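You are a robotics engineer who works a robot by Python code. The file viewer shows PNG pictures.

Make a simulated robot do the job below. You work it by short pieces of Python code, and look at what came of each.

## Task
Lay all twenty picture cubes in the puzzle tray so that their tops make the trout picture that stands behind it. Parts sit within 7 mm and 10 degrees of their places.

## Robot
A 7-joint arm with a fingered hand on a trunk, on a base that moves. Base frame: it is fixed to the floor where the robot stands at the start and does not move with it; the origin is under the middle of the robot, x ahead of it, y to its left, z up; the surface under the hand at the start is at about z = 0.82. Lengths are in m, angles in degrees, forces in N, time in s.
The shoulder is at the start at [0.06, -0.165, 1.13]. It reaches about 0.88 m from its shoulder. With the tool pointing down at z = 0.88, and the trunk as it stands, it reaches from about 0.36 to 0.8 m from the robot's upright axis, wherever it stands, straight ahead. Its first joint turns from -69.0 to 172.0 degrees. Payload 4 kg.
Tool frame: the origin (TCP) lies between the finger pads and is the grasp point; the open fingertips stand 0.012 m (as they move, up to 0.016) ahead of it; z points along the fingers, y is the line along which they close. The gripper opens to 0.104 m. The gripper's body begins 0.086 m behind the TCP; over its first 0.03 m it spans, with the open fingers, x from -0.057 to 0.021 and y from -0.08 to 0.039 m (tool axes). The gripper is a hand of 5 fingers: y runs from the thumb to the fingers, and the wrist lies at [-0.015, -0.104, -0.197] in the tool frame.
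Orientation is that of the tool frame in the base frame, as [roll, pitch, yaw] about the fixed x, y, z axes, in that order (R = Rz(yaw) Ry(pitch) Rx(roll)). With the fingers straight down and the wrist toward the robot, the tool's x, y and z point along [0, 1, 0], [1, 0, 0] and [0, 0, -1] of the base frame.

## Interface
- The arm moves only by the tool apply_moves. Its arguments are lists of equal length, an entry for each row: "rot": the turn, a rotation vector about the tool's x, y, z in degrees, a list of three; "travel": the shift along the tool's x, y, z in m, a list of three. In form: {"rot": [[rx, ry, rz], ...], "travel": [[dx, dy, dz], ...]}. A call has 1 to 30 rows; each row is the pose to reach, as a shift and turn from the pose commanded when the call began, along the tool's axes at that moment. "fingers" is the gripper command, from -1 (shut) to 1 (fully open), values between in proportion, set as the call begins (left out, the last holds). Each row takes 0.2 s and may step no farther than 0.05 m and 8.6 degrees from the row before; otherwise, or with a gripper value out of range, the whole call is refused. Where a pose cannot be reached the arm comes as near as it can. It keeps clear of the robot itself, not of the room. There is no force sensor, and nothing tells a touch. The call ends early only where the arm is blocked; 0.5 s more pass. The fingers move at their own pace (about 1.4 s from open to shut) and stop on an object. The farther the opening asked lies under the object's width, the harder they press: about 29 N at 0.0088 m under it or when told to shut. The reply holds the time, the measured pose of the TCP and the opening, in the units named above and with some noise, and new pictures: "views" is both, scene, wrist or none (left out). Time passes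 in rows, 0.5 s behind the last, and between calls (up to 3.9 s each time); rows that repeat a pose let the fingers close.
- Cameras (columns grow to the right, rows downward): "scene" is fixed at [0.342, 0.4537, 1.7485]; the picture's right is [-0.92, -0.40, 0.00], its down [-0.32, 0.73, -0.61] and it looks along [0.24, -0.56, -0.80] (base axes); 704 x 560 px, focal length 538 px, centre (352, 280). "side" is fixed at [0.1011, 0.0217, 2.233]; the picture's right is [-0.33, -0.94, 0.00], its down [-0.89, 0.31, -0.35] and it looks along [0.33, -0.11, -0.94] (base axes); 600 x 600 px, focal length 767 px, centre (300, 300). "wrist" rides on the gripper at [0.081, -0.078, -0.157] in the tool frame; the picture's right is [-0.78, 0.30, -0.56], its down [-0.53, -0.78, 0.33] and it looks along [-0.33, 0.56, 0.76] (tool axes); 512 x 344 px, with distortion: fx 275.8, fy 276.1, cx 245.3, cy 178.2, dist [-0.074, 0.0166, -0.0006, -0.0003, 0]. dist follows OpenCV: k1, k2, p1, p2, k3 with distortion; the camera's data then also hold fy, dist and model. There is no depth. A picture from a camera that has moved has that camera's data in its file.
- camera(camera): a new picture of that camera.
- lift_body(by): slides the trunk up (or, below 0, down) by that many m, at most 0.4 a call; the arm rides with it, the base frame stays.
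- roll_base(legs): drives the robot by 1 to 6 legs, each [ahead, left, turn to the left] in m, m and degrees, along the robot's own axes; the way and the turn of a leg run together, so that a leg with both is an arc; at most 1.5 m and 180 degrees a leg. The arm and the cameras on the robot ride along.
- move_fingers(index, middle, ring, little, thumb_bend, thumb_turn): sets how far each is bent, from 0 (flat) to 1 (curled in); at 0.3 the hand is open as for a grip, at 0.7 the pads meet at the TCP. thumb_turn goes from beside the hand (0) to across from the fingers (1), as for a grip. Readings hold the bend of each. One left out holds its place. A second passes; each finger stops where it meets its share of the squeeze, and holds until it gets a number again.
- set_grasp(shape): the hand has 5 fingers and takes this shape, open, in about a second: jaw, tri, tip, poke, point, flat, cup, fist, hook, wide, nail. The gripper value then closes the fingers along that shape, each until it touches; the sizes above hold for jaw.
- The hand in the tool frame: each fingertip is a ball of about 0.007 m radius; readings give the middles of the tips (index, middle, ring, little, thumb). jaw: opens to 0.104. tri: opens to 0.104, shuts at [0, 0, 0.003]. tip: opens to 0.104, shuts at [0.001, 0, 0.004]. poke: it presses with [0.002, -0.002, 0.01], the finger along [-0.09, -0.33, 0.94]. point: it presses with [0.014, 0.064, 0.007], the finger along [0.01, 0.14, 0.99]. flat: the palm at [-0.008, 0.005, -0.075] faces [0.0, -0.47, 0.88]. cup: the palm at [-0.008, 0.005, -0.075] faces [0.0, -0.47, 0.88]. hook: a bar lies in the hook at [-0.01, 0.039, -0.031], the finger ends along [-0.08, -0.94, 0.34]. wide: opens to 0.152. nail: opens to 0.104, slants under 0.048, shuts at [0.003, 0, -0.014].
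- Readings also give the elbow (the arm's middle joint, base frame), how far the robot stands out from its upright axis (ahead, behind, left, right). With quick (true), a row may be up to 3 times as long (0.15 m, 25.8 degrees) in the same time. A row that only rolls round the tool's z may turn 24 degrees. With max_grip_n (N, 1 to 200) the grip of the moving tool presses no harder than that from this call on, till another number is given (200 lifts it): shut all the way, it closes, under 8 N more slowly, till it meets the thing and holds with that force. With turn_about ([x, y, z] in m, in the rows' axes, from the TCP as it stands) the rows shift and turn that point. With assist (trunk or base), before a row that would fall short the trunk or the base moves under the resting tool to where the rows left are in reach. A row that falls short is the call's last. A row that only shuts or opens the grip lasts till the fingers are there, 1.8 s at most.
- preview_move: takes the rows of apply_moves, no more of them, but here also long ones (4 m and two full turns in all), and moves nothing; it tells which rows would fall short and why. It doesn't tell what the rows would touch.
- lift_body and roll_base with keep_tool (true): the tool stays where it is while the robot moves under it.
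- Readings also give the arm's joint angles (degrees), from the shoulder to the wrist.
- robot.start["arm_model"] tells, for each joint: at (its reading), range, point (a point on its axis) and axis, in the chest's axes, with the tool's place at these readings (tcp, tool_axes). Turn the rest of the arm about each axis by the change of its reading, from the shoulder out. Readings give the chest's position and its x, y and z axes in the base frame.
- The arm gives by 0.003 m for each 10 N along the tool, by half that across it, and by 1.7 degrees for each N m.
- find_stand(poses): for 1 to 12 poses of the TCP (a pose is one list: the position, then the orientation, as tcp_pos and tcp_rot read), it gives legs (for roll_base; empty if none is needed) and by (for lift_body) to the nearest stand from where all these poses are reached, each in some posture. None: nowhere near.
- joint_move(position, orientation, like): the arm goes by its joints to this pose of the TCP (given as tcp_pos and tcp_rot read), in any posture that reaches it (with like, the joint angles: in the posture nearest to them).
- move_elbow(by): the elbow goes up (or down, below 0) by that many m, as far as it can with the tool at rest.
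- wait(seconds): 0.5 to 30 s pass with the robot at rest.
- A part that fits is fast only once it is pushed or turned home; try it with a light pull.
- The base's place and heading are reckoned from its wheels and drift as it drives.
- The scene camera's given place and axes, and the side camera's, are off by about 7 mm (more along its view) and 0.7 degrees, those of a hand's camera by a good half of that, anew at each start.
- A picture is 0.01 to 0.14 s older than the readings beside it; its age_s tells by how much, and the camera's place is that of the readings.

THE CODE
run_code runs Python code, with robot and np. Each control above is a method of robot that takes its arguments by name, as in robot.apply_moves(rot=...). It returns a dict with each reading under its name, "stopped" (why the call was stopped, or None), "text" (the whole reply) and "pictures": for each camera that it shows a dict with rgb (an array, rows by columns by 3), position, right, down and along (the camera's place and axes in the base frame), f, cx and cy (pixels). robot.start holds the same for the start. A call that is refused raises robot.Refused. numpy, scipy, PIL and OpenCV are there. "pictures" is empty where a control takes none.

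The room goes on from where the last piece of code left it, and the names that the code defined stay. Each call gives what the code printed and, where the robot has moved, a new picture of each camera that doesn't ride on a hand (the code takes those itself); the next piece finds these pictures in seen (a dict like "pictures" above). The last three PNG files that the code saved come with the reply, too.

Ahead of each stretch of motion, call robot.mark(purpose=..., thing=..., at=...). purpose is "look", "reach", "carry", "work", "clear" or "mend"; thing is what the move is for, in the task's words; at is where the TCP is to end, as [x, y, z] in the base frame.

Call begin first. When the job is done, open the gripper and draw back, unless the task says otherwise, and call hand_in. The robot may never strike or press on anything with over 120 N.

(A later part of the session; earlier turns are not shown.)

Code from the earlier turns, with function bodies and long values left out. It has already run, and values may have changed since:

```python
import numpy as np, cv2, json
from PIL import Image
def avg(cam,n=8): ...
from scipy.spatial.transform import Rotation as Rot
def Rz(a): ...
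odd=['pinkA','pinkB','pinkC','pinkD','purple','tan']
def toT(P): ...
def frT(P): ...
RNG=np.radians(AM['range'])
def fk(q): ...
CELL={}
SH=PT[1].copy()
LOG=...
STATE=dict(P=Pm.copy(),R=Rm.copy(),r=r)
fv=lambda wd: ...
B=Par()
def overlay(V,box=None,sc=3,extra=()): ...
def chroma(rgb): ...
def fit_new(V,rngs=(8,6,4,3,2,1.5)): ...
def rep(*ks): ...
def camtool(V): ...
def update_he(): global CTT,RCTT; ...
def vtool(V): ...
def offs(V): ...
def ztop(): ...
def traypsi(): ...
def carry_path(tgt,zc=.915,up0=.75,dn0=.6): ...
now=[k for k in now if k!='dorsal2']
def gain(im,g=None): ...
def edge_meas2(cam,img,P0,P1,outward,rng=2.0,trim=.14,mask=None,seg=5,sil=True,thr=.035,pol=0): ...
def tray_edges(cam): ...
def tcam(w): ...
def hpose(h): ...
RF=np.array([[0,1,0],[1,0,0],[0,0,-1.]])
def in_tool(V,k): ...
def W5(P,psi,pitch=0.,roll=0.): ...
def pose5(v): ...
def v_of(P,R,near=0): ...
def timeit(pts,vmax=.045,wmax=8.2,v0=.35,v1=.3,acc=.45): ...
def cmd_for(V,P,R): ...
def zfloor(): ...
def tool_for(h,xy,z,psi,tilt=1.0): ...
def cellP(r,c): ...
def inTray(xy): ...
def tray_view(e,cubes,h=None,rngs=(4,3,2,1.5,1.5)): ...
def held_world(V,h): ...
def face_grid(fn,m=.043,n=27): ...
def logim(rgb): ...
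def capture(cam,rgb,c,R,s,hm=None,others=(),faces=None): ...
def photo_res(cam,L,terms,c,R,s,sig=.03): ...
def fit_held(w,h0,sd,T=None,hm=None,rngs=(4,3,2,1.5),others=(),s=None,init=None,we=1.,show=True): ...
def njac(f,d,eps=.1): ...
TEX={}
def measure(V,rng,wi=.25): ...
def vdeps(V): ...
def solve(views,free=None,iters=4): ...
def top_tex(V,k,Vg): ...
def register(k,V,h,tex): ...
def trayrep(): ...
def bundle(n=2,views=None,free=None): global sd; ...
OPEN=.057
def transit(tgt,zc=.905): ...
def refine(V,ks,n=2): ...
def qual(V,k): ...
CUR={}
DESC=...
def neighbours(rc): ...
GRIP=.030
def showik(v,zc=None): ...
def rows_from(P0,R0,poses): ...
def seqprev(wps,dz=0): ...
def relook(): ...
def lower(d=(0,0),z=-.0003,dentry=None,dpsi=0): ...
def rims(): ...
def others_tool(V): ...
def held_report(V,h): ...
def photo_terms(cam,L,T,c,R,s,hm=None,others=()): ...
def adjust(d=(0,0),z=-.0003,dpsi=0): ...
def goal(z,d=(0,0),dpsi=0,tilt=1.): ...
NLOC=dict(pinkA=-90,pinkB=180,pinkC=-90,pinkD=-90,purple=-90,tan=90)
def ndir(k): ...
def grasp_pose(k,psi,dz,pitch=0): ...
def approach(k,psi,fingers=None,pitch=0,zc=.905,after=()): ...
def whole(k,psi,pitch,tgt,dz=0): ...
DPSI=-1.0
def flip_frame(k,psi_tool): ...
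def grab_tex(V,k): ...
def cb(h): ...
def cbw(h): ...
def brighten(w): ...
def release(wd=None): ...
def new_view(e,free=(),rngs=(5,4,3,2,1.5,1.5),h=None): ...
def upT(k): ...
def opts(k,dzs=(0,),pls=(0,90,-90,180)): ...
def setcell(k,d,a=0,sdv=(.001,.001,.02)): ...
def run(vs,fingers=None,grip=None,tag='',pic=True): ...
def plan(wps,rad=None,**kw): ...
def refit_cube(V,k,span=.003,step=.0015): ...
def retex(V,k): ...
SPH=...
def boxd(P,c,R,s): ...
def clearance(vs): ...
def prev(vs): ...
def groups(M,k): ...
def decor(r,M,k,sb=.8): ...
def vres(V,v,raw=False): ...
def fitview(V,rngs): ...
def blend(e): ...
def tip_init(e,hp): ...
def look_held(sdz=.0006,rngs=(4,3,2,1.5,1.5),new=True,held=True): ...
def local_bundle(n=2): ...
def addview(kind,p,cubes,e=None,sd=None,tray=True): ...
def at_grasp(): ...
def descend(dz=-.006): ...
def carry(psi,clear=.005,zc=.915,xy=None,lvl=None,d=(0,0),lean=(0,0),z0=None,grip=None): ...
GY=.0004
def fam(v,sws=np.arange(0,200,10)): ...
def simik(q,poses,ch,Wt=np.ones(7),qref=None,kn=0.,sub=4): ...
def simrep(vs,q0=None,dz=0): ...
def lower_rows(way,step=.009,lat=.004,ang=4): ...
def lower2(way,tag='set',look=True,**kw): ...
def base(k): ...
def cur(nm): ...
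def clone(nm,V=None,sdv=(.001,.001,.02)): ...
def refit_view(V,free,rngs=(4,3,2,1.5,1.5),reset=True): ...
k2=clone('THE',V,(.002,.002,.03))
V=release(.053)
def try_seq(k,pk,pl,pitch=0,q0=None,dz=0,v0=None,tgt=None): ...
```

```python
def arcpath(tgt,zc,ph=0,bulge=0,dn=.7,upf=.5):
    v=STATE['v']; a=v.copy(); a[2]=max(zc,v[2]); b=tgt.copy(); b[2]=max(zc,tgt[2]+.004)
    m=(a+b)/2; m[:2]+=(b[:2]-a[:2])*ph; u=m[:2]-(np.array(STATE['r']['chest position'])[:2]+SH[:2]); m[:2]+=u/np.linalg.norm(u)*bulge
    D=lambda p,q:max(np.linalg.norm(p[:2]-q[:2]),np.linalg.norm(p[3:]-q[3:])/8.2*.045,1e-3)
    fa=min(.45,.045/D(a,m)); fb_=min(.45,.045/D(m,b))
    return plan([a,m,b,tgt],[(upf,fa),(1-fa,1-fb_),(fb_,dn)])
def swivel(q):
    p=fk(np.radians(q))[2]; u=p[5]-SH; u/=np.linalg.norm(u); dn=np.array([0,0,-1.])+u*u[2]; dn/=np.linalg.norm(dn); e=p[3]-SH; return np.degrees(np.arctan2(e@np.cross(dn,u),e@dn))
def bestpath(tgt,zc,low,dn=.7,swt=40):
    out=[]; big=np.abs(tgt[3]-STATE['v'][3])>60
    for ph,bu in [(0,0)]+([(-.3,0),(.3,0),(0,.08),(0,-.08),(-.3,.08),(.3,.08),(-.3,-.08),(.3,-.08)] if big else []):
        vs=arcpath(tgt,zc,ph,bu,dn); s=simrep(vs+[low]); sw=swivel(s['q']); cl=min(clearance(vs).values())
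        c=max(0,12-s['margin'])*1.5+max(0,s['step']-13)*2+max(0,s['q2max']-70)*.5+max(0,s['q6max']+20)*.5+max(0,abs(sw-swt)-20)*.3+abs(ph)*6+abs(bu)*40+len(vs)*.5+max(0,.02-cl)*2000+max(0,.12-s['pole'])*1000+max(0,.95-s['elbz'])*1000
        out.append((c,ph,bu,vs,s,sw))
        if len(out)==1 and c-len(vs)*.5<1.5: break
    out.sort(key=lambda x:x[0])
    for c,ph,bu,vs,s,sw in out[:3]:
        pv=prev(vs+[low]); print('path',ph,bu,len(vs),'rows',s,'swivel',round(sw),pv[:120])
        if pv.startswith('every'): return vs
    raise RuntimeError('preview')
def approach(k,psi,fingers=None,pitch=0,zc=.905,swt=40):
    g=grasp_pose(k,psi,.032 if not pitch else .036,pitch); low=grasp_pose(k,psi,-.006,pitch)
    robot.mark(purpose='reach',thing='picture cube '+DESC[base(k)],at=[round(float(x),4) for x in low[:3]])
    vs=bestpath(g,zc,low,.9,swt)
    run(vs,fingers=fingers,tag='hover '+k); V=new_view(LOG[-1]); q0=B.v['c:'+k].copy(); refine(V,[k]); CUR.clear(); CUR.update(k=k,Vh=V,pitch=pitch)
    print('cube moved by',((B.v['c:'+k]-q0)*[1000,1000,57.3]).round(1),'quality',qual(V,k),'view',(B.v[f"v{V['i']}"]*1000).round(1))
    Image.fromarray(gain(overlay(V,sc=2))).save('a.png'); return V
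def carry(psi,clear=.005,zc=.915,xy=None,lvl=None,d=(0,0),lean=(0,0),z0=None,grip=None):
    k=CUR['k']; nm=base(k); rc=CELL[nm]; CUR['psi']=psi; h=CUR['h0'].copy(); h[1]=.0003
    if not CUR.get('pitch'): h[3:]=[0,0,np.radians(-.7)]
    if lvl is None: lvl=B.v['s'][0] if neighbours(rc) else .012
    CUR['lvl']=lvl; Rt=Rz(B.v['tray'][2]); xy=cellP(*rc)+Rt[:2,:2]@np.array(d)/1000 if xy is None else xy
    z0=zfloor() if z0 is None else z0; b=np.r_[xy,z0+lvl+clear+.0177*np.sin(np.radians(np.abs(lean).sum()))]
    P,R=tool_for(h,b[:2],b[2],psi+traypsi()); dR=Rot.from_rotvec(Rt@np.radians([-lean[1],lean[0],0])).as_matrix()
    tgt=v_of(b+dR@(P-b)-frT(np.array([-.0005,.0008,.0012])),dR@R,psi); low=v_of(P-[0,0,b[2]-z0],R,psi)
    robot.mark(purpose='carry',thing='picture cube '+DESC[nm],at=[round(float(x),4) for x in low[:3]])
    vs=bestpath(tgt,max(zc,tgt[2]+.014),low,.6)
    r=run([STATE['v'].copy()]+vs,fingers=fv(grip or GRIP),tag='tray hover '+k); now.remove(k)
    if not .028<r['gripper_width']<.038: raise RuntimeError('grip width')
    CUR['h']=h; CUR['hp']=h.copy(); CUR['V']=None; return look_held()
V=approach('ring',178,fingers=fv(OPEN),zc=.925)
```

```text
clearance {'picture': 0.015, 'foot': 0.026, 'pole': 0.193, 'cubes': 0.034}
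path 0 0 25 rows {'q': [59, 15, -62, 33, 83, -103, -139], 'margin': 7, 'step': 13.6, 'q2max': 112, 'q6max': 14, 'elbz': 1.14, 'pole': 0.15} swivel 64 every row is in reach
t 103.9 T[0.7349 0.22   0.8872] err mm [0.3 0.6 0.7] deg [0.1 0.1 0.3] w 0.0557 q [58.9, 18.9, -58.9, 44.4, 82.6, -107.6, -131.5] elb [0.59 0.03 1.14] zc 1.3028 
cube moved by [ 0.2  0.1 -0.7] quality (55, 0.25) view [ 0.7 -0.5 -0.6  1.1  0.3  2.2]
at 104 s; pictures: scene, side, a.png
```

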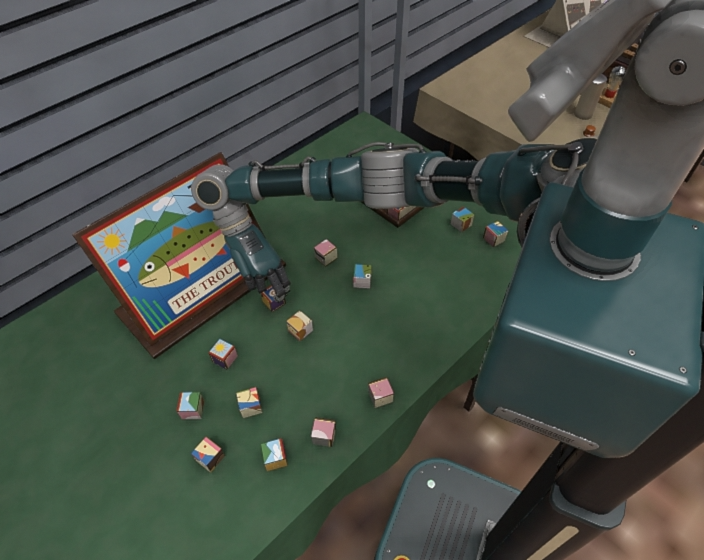

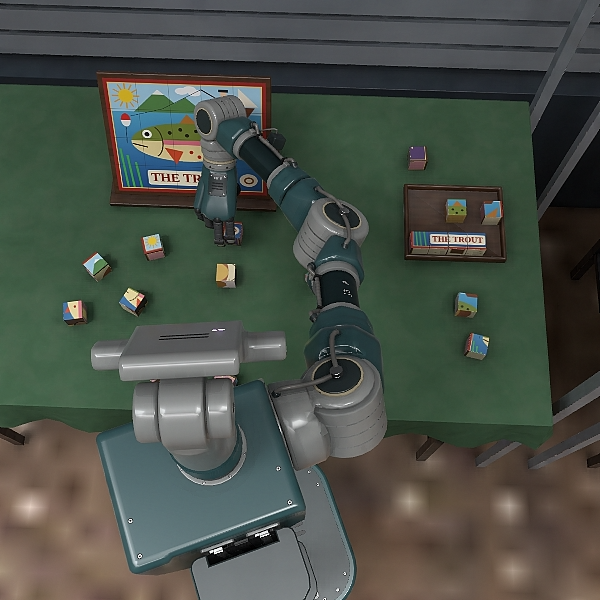

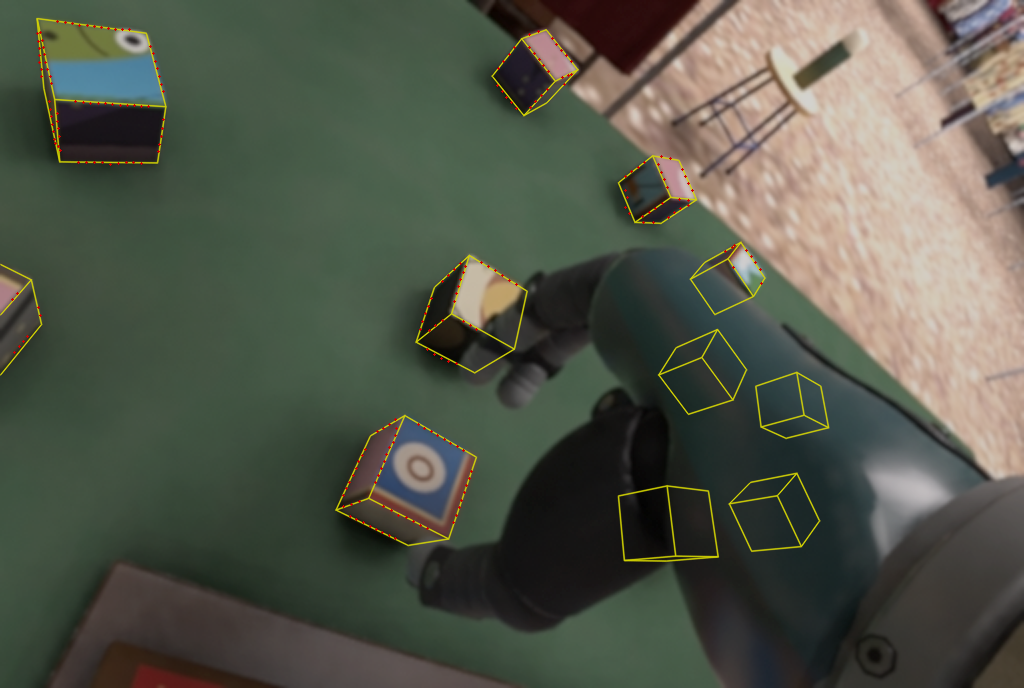

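```python
descend(); V=carry(0,d=(.6,.2)); local_bundle(); look_held(new=False);
```

```text
t 104.8 T[0.736  0.219  0.8463] err mm [ 0.5  0.3 -0.1] deg [0.1  0.1  0.02] w 0.0557 q [58.3, 14.9, -59.9, 34.2, 80.1, -103.7, -138.2] elb [0.58 0.05 1.14] zc 1.3028 
in tool [ 0.1  1.4 10.9] [-0.  -0.3 -0.7] (51, 0.33) {'+z': 620, '+y': 538, '-x': 528}
clearance {'picture': 0.027, 'foot': 0.034, 'pole': 0.15, 'cubes': 0.041}
path -0.3 0.08 24 rows {'q': [4, 93, -60, 80, 145, 1, -36], 'margin': 6, 'step': 14.7, 'q2max': 102, 'q6max': 1, 'elbz': 1.13, 'pole': 0.15} swivel 141 every row is in reach
t 111.4 T[ 0.7241 -0.2983  0.8944] err mm [-0.2  0.6  1.4] deg [ 0.   -0.1   0.04] w 0.0332 q [-6.6, 102.0, -51.7, 87.5, 130.6, 2.8, -14.8] elb [ 0.43 -0.29  1.35] zc 1.2991 
held mm [ 0.15  1.04 11.25] deg [-0.64  0.89 -0.61] bottom [ 0.42  1.24 28.97] sd [0.12 0.13 0.18] [0.17 0.14 0.11] n 47 res 0.2 0.5
  tips [[8.8, 24.5, 3.8], [-7.8, 23.8, 4.4], [-0.5, -22.9, 3.0]] mid 0.62
  -> bottom off cell [0.99 0.25] height 40.2 yaw -0.2 lean [-1. -1.] view [-0.1  1.7 -0.3  5.1  0.7  4.8]
       .        |       .        |       .        |       .        |       .        
       .        |       .        | +0.2 -0.6 +0.5d|       .        | -1.8 +0.6 +0.6d
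       .        |       .        |       .        |       .        |       .        
 -0.3 +1.0 +0.1d| +0.1 +1.3 -0.0d| +0.3 +0.3 -0.5d| +0.3 +1.0 -0.3d|       .        
held mm [ 0.15  1.04 11.25] deg [-0.64  0.89 -0.61] bottom [ 0.42  1.24 28.97] sd [0.12 0.13 0.18] [0.17 0.14 0.11] n 47 res 0.2 0.5
  tips [[8.8, 24.5, 3.8], [-7.8, 23.8, 4.4], [-0.5, -22.9, 3.0]] mid 0.62
  -> bottom off cell [0.74 0.55] height 40.6 yaw -0.28 lean [-0.9 -0.9] view [-0.5  1.2 -0.7  3.4  2.1  4.8]
at 111 s; pictures: scene, side, a.png
```

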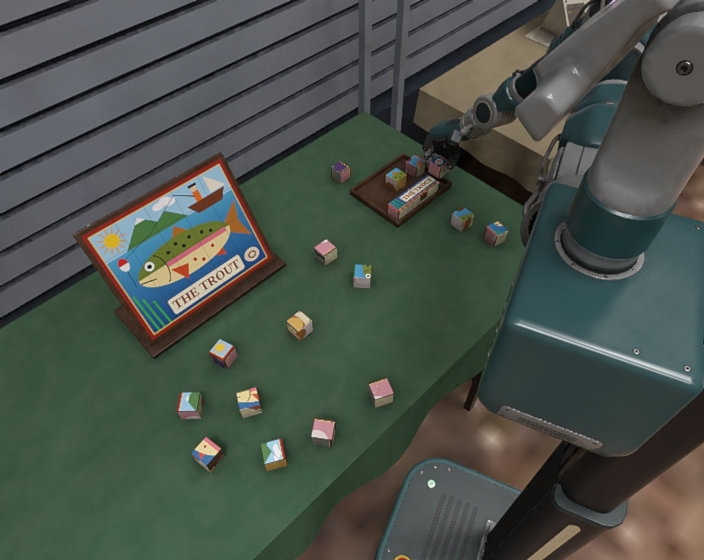

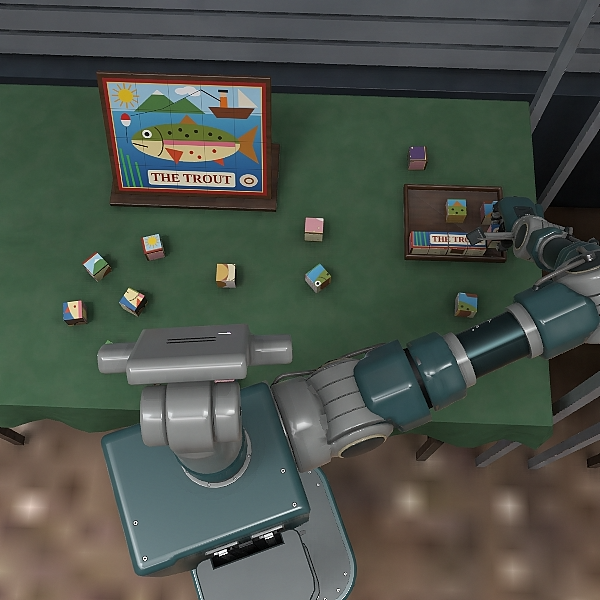

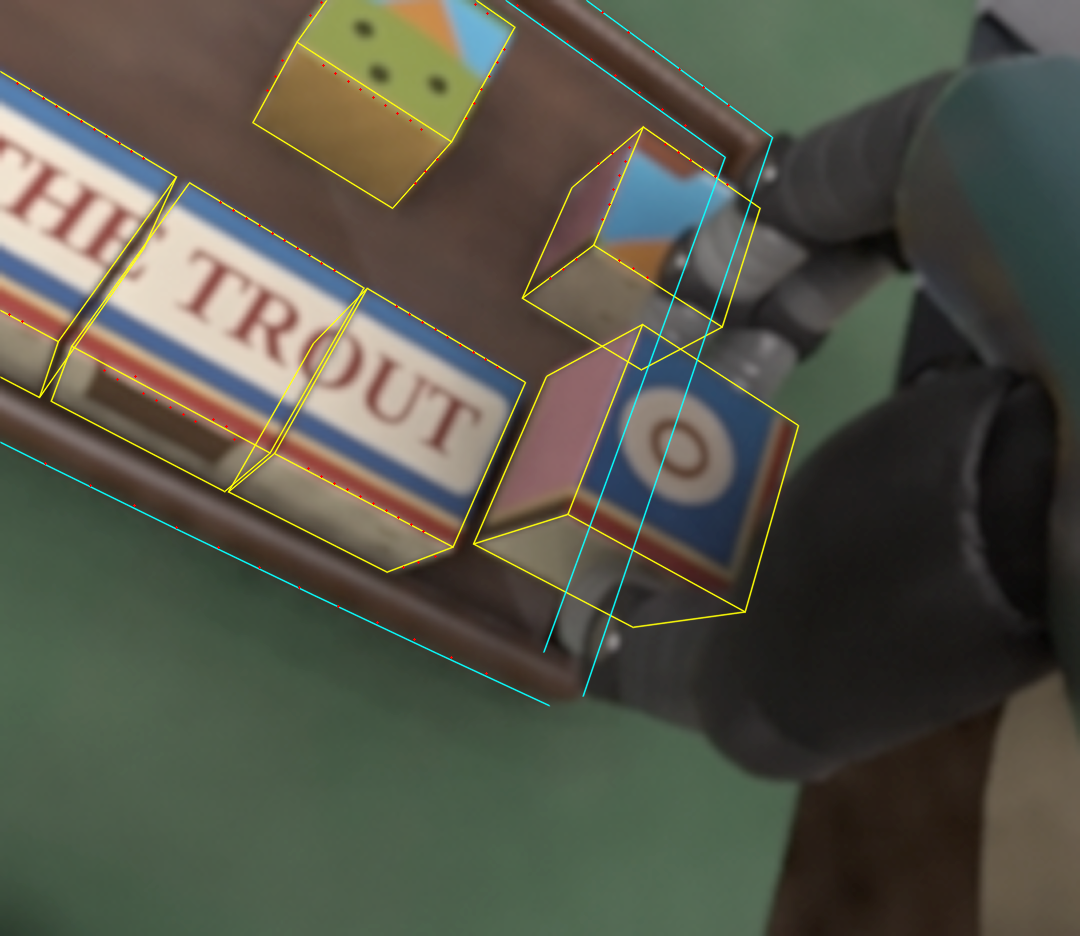

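```python
def check_shift(V,sdp=.0007):
    ks=[k for k in V['cubes'] if k.endswith('@') and (k in dict(V['meas']) or k in dict(V['ph']))]; key=f"v{V['i']}"
    sv={k:(B.v['c:'+k].copy(),B.pri['c:'+k]) for k in ks}; v0=B.v[key].copy()
    for k in ks: B.pri['c:'+k]=(B.v['c:'+k].copy(),np.array([sdp,sdp,.015]))
    for g in(2,1.5): measure(V,g); s=solve([V],free=[key]+['c:'+k for k in ks],iters=3)
    out={}
    for k in ks:
        d=B.v['c:'+k]-sv[k][0]; out[k]=np.r_[toT(d[:2])*1000,np.degrees(d[2])].round(1); B.v['c:'+k][:]=sv[k][0]; B.pri['c:'+k]=sv[k][1]
    print('shifts',{k:v.tolist() for k,v in out.items()},'view',(B.v[key]*1000).round(1)); B.v[key][:]=v0; measure(V,1.5); return out
check_shift(V,.0015); fam(STATE['v'],np.arange(60,160,10))
print(simrep(lower_rows([(39,.9,.3),(14,.9,.4),(8,.9,.4),(0,-.5,.4)])))
```

```text
shifts {'dorsal@': [-0.1, 0.2, -0.4], 'THE2@': [0.1, 0.2, 0.0], 'pinkB@': [-0.0, 0.7, -0.6], 'OUT@': [0.2, -0.3, -0.0], 'reed@': [0.1, 0.2, 0.0], 'TR@': [0.1, 0.1, 0.1]} view [ 0.2  0.3 -1.   0.6 -0.2  2.4]
60 [-26  47  39  85] [ 154  133 -141] wrist [ 58 -55  -9] [-122   55  171] [ 0.3  -0.25  1.09]
70 [-32  53  36  85] [ 148  127 -144] wrist [ 62 -49  -5] [-118   49  175] [ 0.3  -0.28  1.12]
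80 [-39  58  34  85] [ 141  122 -146] wrist [ 67 -43   0] [-113   43  180] [ 0.31 -0.29  1.16]
90 [-47  63  33  85] [ 133  117 -147] wrist [ 71 -36   4] [-109   36 -176] [ 0.31 -0.3   1.19]
100 [-56  69  34  85] [ 124  111 -146] wrist [ 75 -29   8] [-105   29 -172] [ 0.33 -0.31  1.22]
110 [-68  74  38  85] [ 112  106 -142] wrist [ 79 -23  11] [-101   23 -169] [ 0.34 -0.32  1.25]
120 [-88  79  50  85] [  92  101 -130] wrist [ 82 -16  15] [ -98   16 -165] [ 0.37 -0.32  1.28]
130 [-124   82   79   85] [  56   98 -101] wrist [86 -9 18] [ -94    9 -162] [ 0.39 -0.31  1.31]
140 [-170   81  116   85] [ 10  99 -64] wrist [94 -2 18] [ -86    2 -162] [ 0.41 -0.3   1.34]
150 [162  77 136  85] [-18 103 -44] wrist [ -89   -5 -152] [91  5 28] [ 0.44 -0.28  1.35]
{'q': [-29, 95, -29, 81, 132, 2, -20], 'margin': 32, 'step': 5.0, 'q2max': 101, 'q6max': 2, 'elbz': 1.31, 'pole': 0.15}
at 111 s; pictures: none, as the robot has not moved
```

```python
V=lower2([(39,.9,.2),(31,.9,.2),(14,1.0,.6),(8,1.0,.6),(2,-.2,.4),(0,-.4,.4)],step=.007)
```

```text
9 rows {'q': [-29, 95, -29, 81, 132, 2, -20], 'margin': 32, 'step': 4.9, 'q2max': 101, 'q6max': 2, 'elbz': 1.31, 'pole': 0.15}
t 113.6 T[ 0.7236 -0.2971  0.8532] err mm [-0.1  1.5  0.8] deg [-0.13 -0.    0.32] w 0.0333 q [-31.3, 97.7, -29.3, 82.6, 134.4, 4.3, -19.4] elb [ 0.44 -0.29  1.32] zc 1.2991 
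held mm [-0.07  1.   11.18] deg [-0.99  0.75 -0.47] bottom [ 0.16  1.3  28.89] sd [0.13 0.14 0.2 ] [0.18 0.17 0.12] n 25 res 0.31 0.68
  tips [[8.8, 24.5, 3.8], [-7.8, 23.8, 4.4], [-0.6, -24.0, 2.8]] mid 0.07
  -> bottom off cell [0.53 0.96] height -0.0 yaw -0.4 lean [-0.1  0.1] view [ 0.1 -0.3 -0.9 -1.2 -0.4  2.2]
at 114 s; pictures: scene, side, a.png
```

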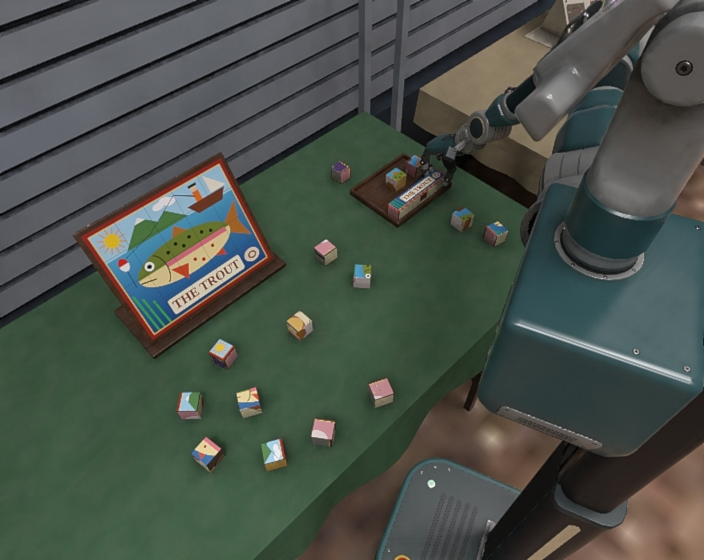

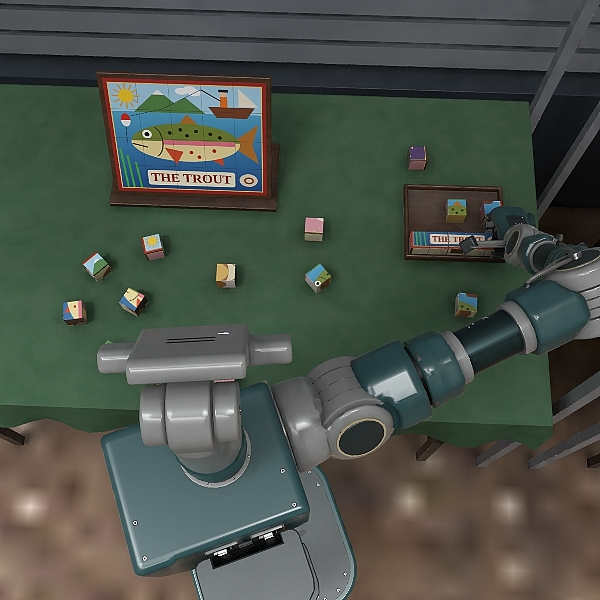

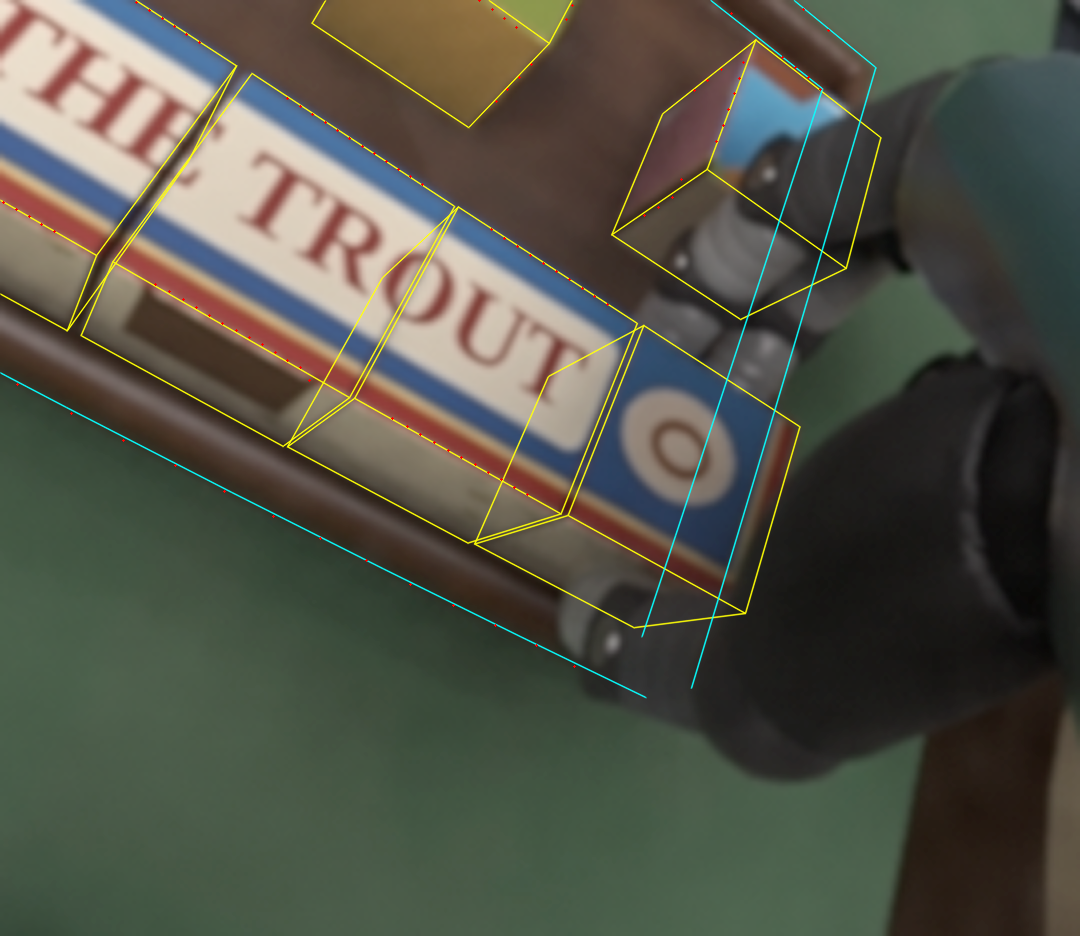

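```python
V=release(.053); local_bundle(1)
def try_app(k,pk,pitch=0,q0=None,dz=0):
    g=grasp_pose(k,pk,.036,pitch); low=grasp_pose(k,pk,-.006,pitch)
    for ph,bu in((0,0),(.3,0),(-.3,0),(0,.08)):
        vs=arcpath(g,.91,ph,bu); s=simrep(vs+[low],q0,dz); print(k,round(pk),pitch,ph,bu,len(vs),s,round(swivel(s['q'])),min(clearance(vs+[low]).values()))
try_app('pinkA',0,45); try_app('tan',ndir('tan')-90,-45); try_app('tan',ndir('tan')+90,45); try_app('pinkC',ndir('pinkC')+270,-45); try_app('cloud',150)
```

```text
t 115.9 T[ 0.722  -0.2966  0.8544] err mm [-1.7  1.9  2. ] deg [-0.13 -0.    0.32] w 0.0526 q [-30.1, 97.7, -30.5, 82.9, 134.0, 4.4, -19.1] elb [ 0.44 -0.29  1.32] zc 1.2991 
held mm [-0.24  1.11 11.32] deg [-0.95  0.55 -0.46] bottom [-0.07  1.4  29.03] sd [0.14 0.15 0.21] [0.19 0.17 0.12] n 19 res 0.32 0.65
  tips [[9.2, 33.4, 4.0], [-6.7, 32.7, 3.8], [0.2, -34.1, 2.7]] mid -0.53
  -> bottom off cell [0.28 1.11] height -0.1 yaw -0.43 lean [-0.   0.3] view [ 0.  -0.7 -0.3 -2.4 -1.   2.2]
       .        |       .        |       .        |       .        |       .        
       .        |       .        | +0.2 -0.6 +0.5d|       .        | -1.8 +0.6 +0.6d
       .        |       .        |       .        |       .        |       .        
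 -0.3 +1.0 +0.1d| +0.1 +1.3 -0.0d| +0.3 +0.3 -0.5d| +0.3 +1.0 -0.3d| +0.2 +1.1 +0.2d
       .        |       .        |       .        |       .        |       .        
       .        |       .        | +0.2 -0.6 +0.4d|       .        | -1.7 +0.8 +0.6d
       .        |       .        |       .        |       .        |       .        
 -0.3 +1.0 +0.1d| +0.2 +1.3 -0.0d| +0.4 +0.4 -0.3d| +0.4 +1.1 -0.1d| +0.3 +1.2 +0.2d
pinkA 0 45 0 0 11 {'q': [-64, 102, 16, 110, -23, -13, 167], 'margin': 2, 'step': 119.2, 'q2max': 103, 'q6max': 2, 'elbz': 1.3, 'pole': 0.15} 129 0.026
pinkA 0 45 0.3 0 11 {'q': [-66, 120, 2, 104, 113, 30, 47], 'margin': 0, 'step': 41.4, 'q2max': 120, 'q6max': 31, 'elbz': 1.34, 'pole': 0.15} 153 0.026
pinkA 0 45 -0.3 0 11 {'q': [13, 68, -52, 90, 120, 1, 4], 'margin': 0, 'step': 158.3, 'q2max': 100, 'q6max': 5, 'elbz': 1.17, 'pole': 0.14} 103 0.026
pinkA 0 45 0 0.08 11 {'q': [-59, 96, 13, 110, -19, -10, 159], 'margin': 3, 'step': 176.7, 'q2max': 102, 'q6max': 6, 'elbz': 1.3, 'pole': 0.15} 125 0.026
tan 2 -45 0 0 15 {'q': [-66, 147, 0, 127, 164, 58, -35], 'margin': 0, 'step': 16.2, 'q2max': 147, 'q6max': 67, 'elbz': 1.33, 'pole': 0.15} 164 0.02
tan 2 -45 0.3 0 15 {'q': [-66, 147, 0, 127, 164, 58, -35], 'margin': 0, 'step': 15.3, 'q2max': 147, 'q6max': 66, 'elbz': 1.33, 'pole': 0.15} 164 0.02
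tan 2 -45 -0.3 0 15 {'q': [-66, 142, 1, 130, 164, 62, -42], 'margin': 0, 'step': 17.9, 'q2max': 142, 'q6max': 72, 'elbz': 1.33, 'pole': 0.15} 160 0.02
tan 2 -45 0 0.08 15 {'q': [-66, 147, 0, 127, 164, 58, -35], 'margin': 0, 'step': 17.2, 'q2max': 147, 'q6max': 67, 'elbz': 1.33, 'pole': 0.15} 164 0.02
tan 182 45 0 0 25 {'q': [62, -10, -109, 12, 99, -115, -119], 'margin': 0, 'step': 31.4, 'q2max': 100, 'q6max': 2, 'elbz': 1.14, 'pole': 0.14} 101 0.026
tan 182 45 0.3 0 25 {'q': [62, -10, -109, 12, 99, -115, -119], 'margin': 0, 'step': 21.0, 'q2max': 102, 'q6max': 2, 'elbz': 1.14, 'pole': 0.14} 101 0.026
tan 182 45 -0.3 0 25 {'q': [62, -10, -107, 12, 97, -115, -119], 'margin': 0, 'step': 40.3, 'q2max': 100, 'q6max': 2, 'elbz': 1.14, 'pole': 0.13} 99 0.026
tan 182 45 0 0.08 25 {'q': [62, -10, -111, 12, 101, -114, -119], 'margin': 0, 'step': 30.0, 'q2max': 100, 'q6max': 2, 'elbz': 1.14, 'pole': 0.14} 103 0.017
pinkC 156 -45 0 0 22 {'q': [44, 63, -106, 121, -73, 11, 43], 'margin': 4, 'step': 194.1, 'q2max': 112, 'q6max': 25, 'elbz': 1.17, 'pole': 0.16} 108 0.026
pinkC 156 -45 0.3 0 23 {'q': [-26, 29, -12, 121, 74, -70, -137], 'margin': 0, 'step': 90.9, 'q2max': 124, 'q6max': 51, 'elbz': 1.02, 'pole': 0.15} 41 0.026
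pinkC 156 -45 -0.3 0 23 {'q': [56, 60, -121, 122, 140, -5, -167], 'margin': 2, 'step': 16.7, 'q2max': 109, 'q6max': 2, 'elbz': 1.19, 'pole': 0.14} 115 0.026
pinkC 156 -45 0 0.08 22 {'q': [-27, 22, -7, 121, -109, 77, 41], 'margin': 3, 'step': 159.1, 'q2max': 109, 'q6max': 81, 'elbz': 1.01, 'pole': 0.16} 33 0.026
cloud 150 0 0 0 21 {'q': [-66, 147, 39, 122, -33, 19, 83], 'margin': 0, 'step': 54.8, 'q2max': 147, 'q6max': 22, 'elbz': 1.34, 'pole': 0.15} 129 0.034
cloud 150 0 0.3 0 23 {'q': [-66, 147, 37, 121, 160, -19, -111], 'margin': 0, 'step': 14.6, 'q2max': 147, 'q6max': 31, 'elbz': 1.34, 'pole': 0.16} 130 0.034
cloud 150 0 -0.3 0 23 {'q': [60, 11, -93, 79, 98, -60, -71], 'margin': 22, 'step': 27.0, 'q2max': 101, 'q6max': 2, 'elbz': 1.13, 'pole': 0.14} 78 0.034
cloud 150 0 0 0.08 21 {'q': [-66, 147, 39, 122, 146, -19, -96], 'margin': 0, 'step': 20.4, 'q2max': 147, 'q6max': 2, 'elbz': 1.34, 'pole': 0.16} 129 0.034
at 116 s; pictures: scene, side, a.png
```

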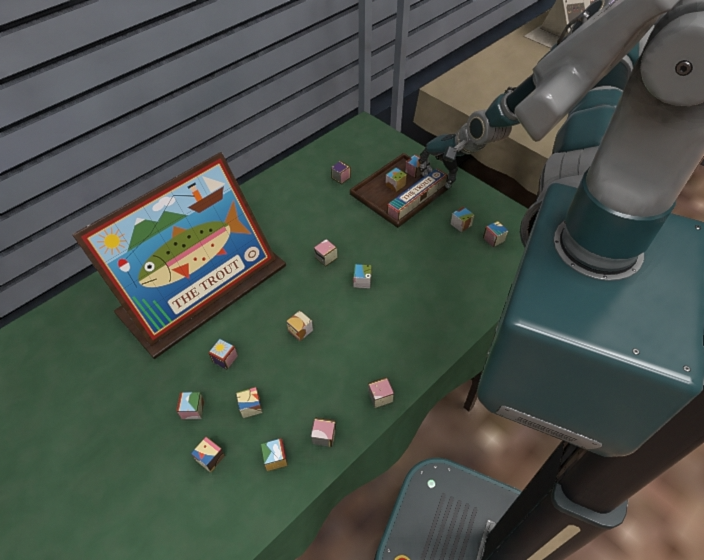

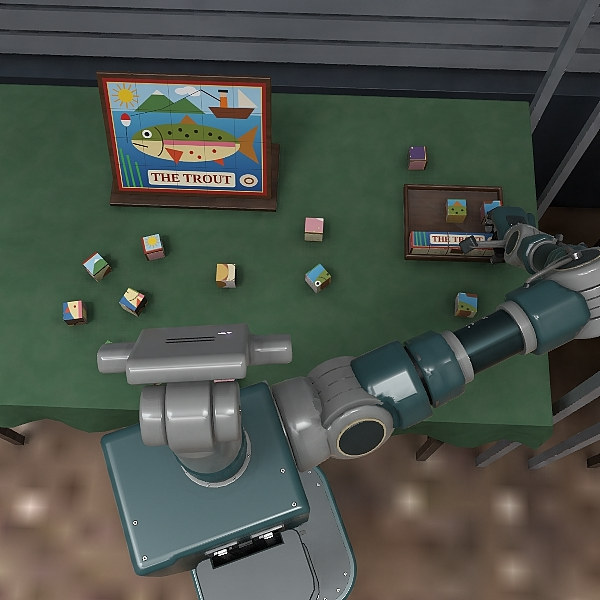

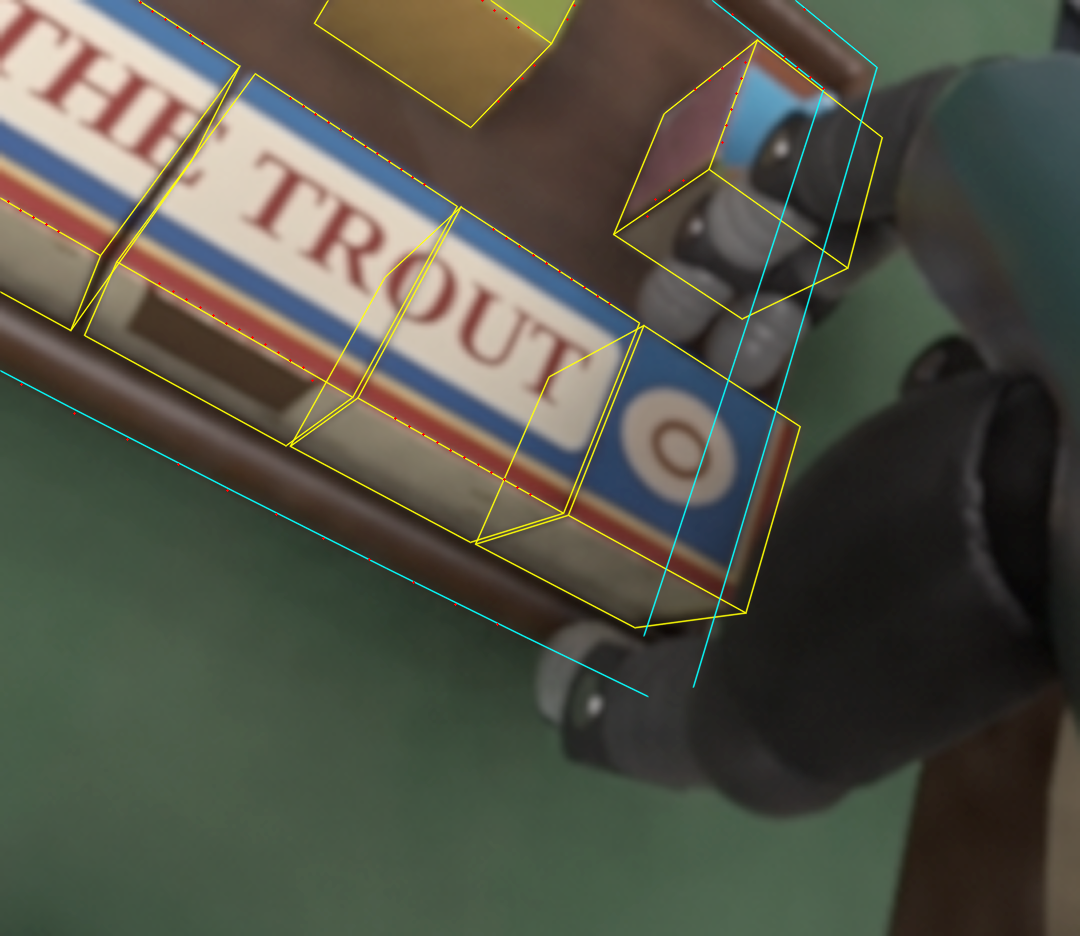

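```python
print(odd,NLOC,DESC,GY,DPSI,SPH,RF,np.degrees(RNG))
```

```text
['pinkA', 'pinkB', 'pinkC', 'pinkD', 'purple', 'tan'] {'pinkA': -90, 'pinkB': 180, 'pinkC': -90, 'pinkD': -90, 'purple': -90, 'tan': 90} {'dorsal': 'with the back fin', 'THE': 'that reads THE', 'OUT': 'that reads OUT', 'TR': 'that reads TR', 'ring': 'with the ring', 'reed': 'with the reeds', 'mouth': 'with the mouth', 'gill': 'with the gill', 'belly': 'with the rear belly fin', 'eye': 'with the eye', 'back': 'with the rear back', 'sun': 'with the sun', 'mount': 'with the mountain', 'cloud': 'with the cloud', 'pinkA': 'with the lower tail', 'pinkB': 'with the upper tail', 'pinkC': 'with the float', 'pinkD': 'with the angler', 'purple': 'with the sail', 'tan': 'with the spotted belly'} 0.0004 -1.0 [[ 0.08  -0.08  -0.165  0.028]
 [-0.015 -0.104 -0.197  0.068]
 [-0.015  0.    -0.085  0.045]
 [-0.015 -0.05  -0.125  0.045]
 [ 0.     0.035 -0.035  0.022]
 [ 0.    -0.04  -0.04   0.022]
 [-0.037  0.005 -0.05   0.02 ]
 [ 0.     0.     0.005  0.03 ]] [[ 0.  1.  0.]
 [ 1.  0.  0.]
 [ 0.  0. -1.]] [[ -66.  170.]
 [ -23.  147.]
 [-147.  147.]
 [   2.  144.]
 [-164.  164.]
 [-115.  115.]
 [-172.  172.]]
at 116 s; pictures: none, as the robot has not moved
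```

```python
sc_=avg('scene',6)[0]; sd_=avg('side',6)[0]; w_=avg('wrist',4)[0]
Image.fromarray(np.uint8(sc_['rgb'])).resize((1408,1120),Image.LANCZOS).save('a.png'); Image.fromarray(np.uint8(sd_['rgb'])).resize((1200,1200),Image.LANCZOS).save('b.png'); Image.fromarray(gain(np.uint8(w_['rgb']))).resize((1024,688),Image.LANCZOS).save('c.png')
print(STATE['r']['text'])
```

```text
t: 115.9
tcp_pos: [0.563, -0.5406, 0.8544]
tcp_rot: [-179.2, 0.9, 67.9]
gripper_width: 0.0526
shape: tri
bend: [0.5, 0.5, 0.95, 0.96, 0.5, 1.0]
fingertips: [[0.0092, 0.0334, 0.004], [-0.0067, 0.0327, 0.0038], [-0.0251, -0.0074, -0.0558], [-0.0364, -0.0078, -0.0621], [0.0002, -0.0341, 0.0027]]
joint angles: [-30.1, 97.7, -30.5, 82.9, 134.0, 4.4, -19.1]
elbow: [0.3038, -0.4298, 1.3213]
joints allow a turn about the tool's z of: [20.0, 0.0]
trunk travel left (down, up): [-0.795, 0.115]
robot x, y, heading: [0.2157, 0.0724, -0.1]
stands out: [0.414, 0.24, 0.24, 0.681]
chest position: [0.214, 0.0702, 1.2991]
chest axes: [[1.0, -0.0021, -0.001], [0.0021, 1.0, 0.0047], [0.001, -0.0047, 1.0]]
at 116 s; pictures: a.png, b.png, c.png
```

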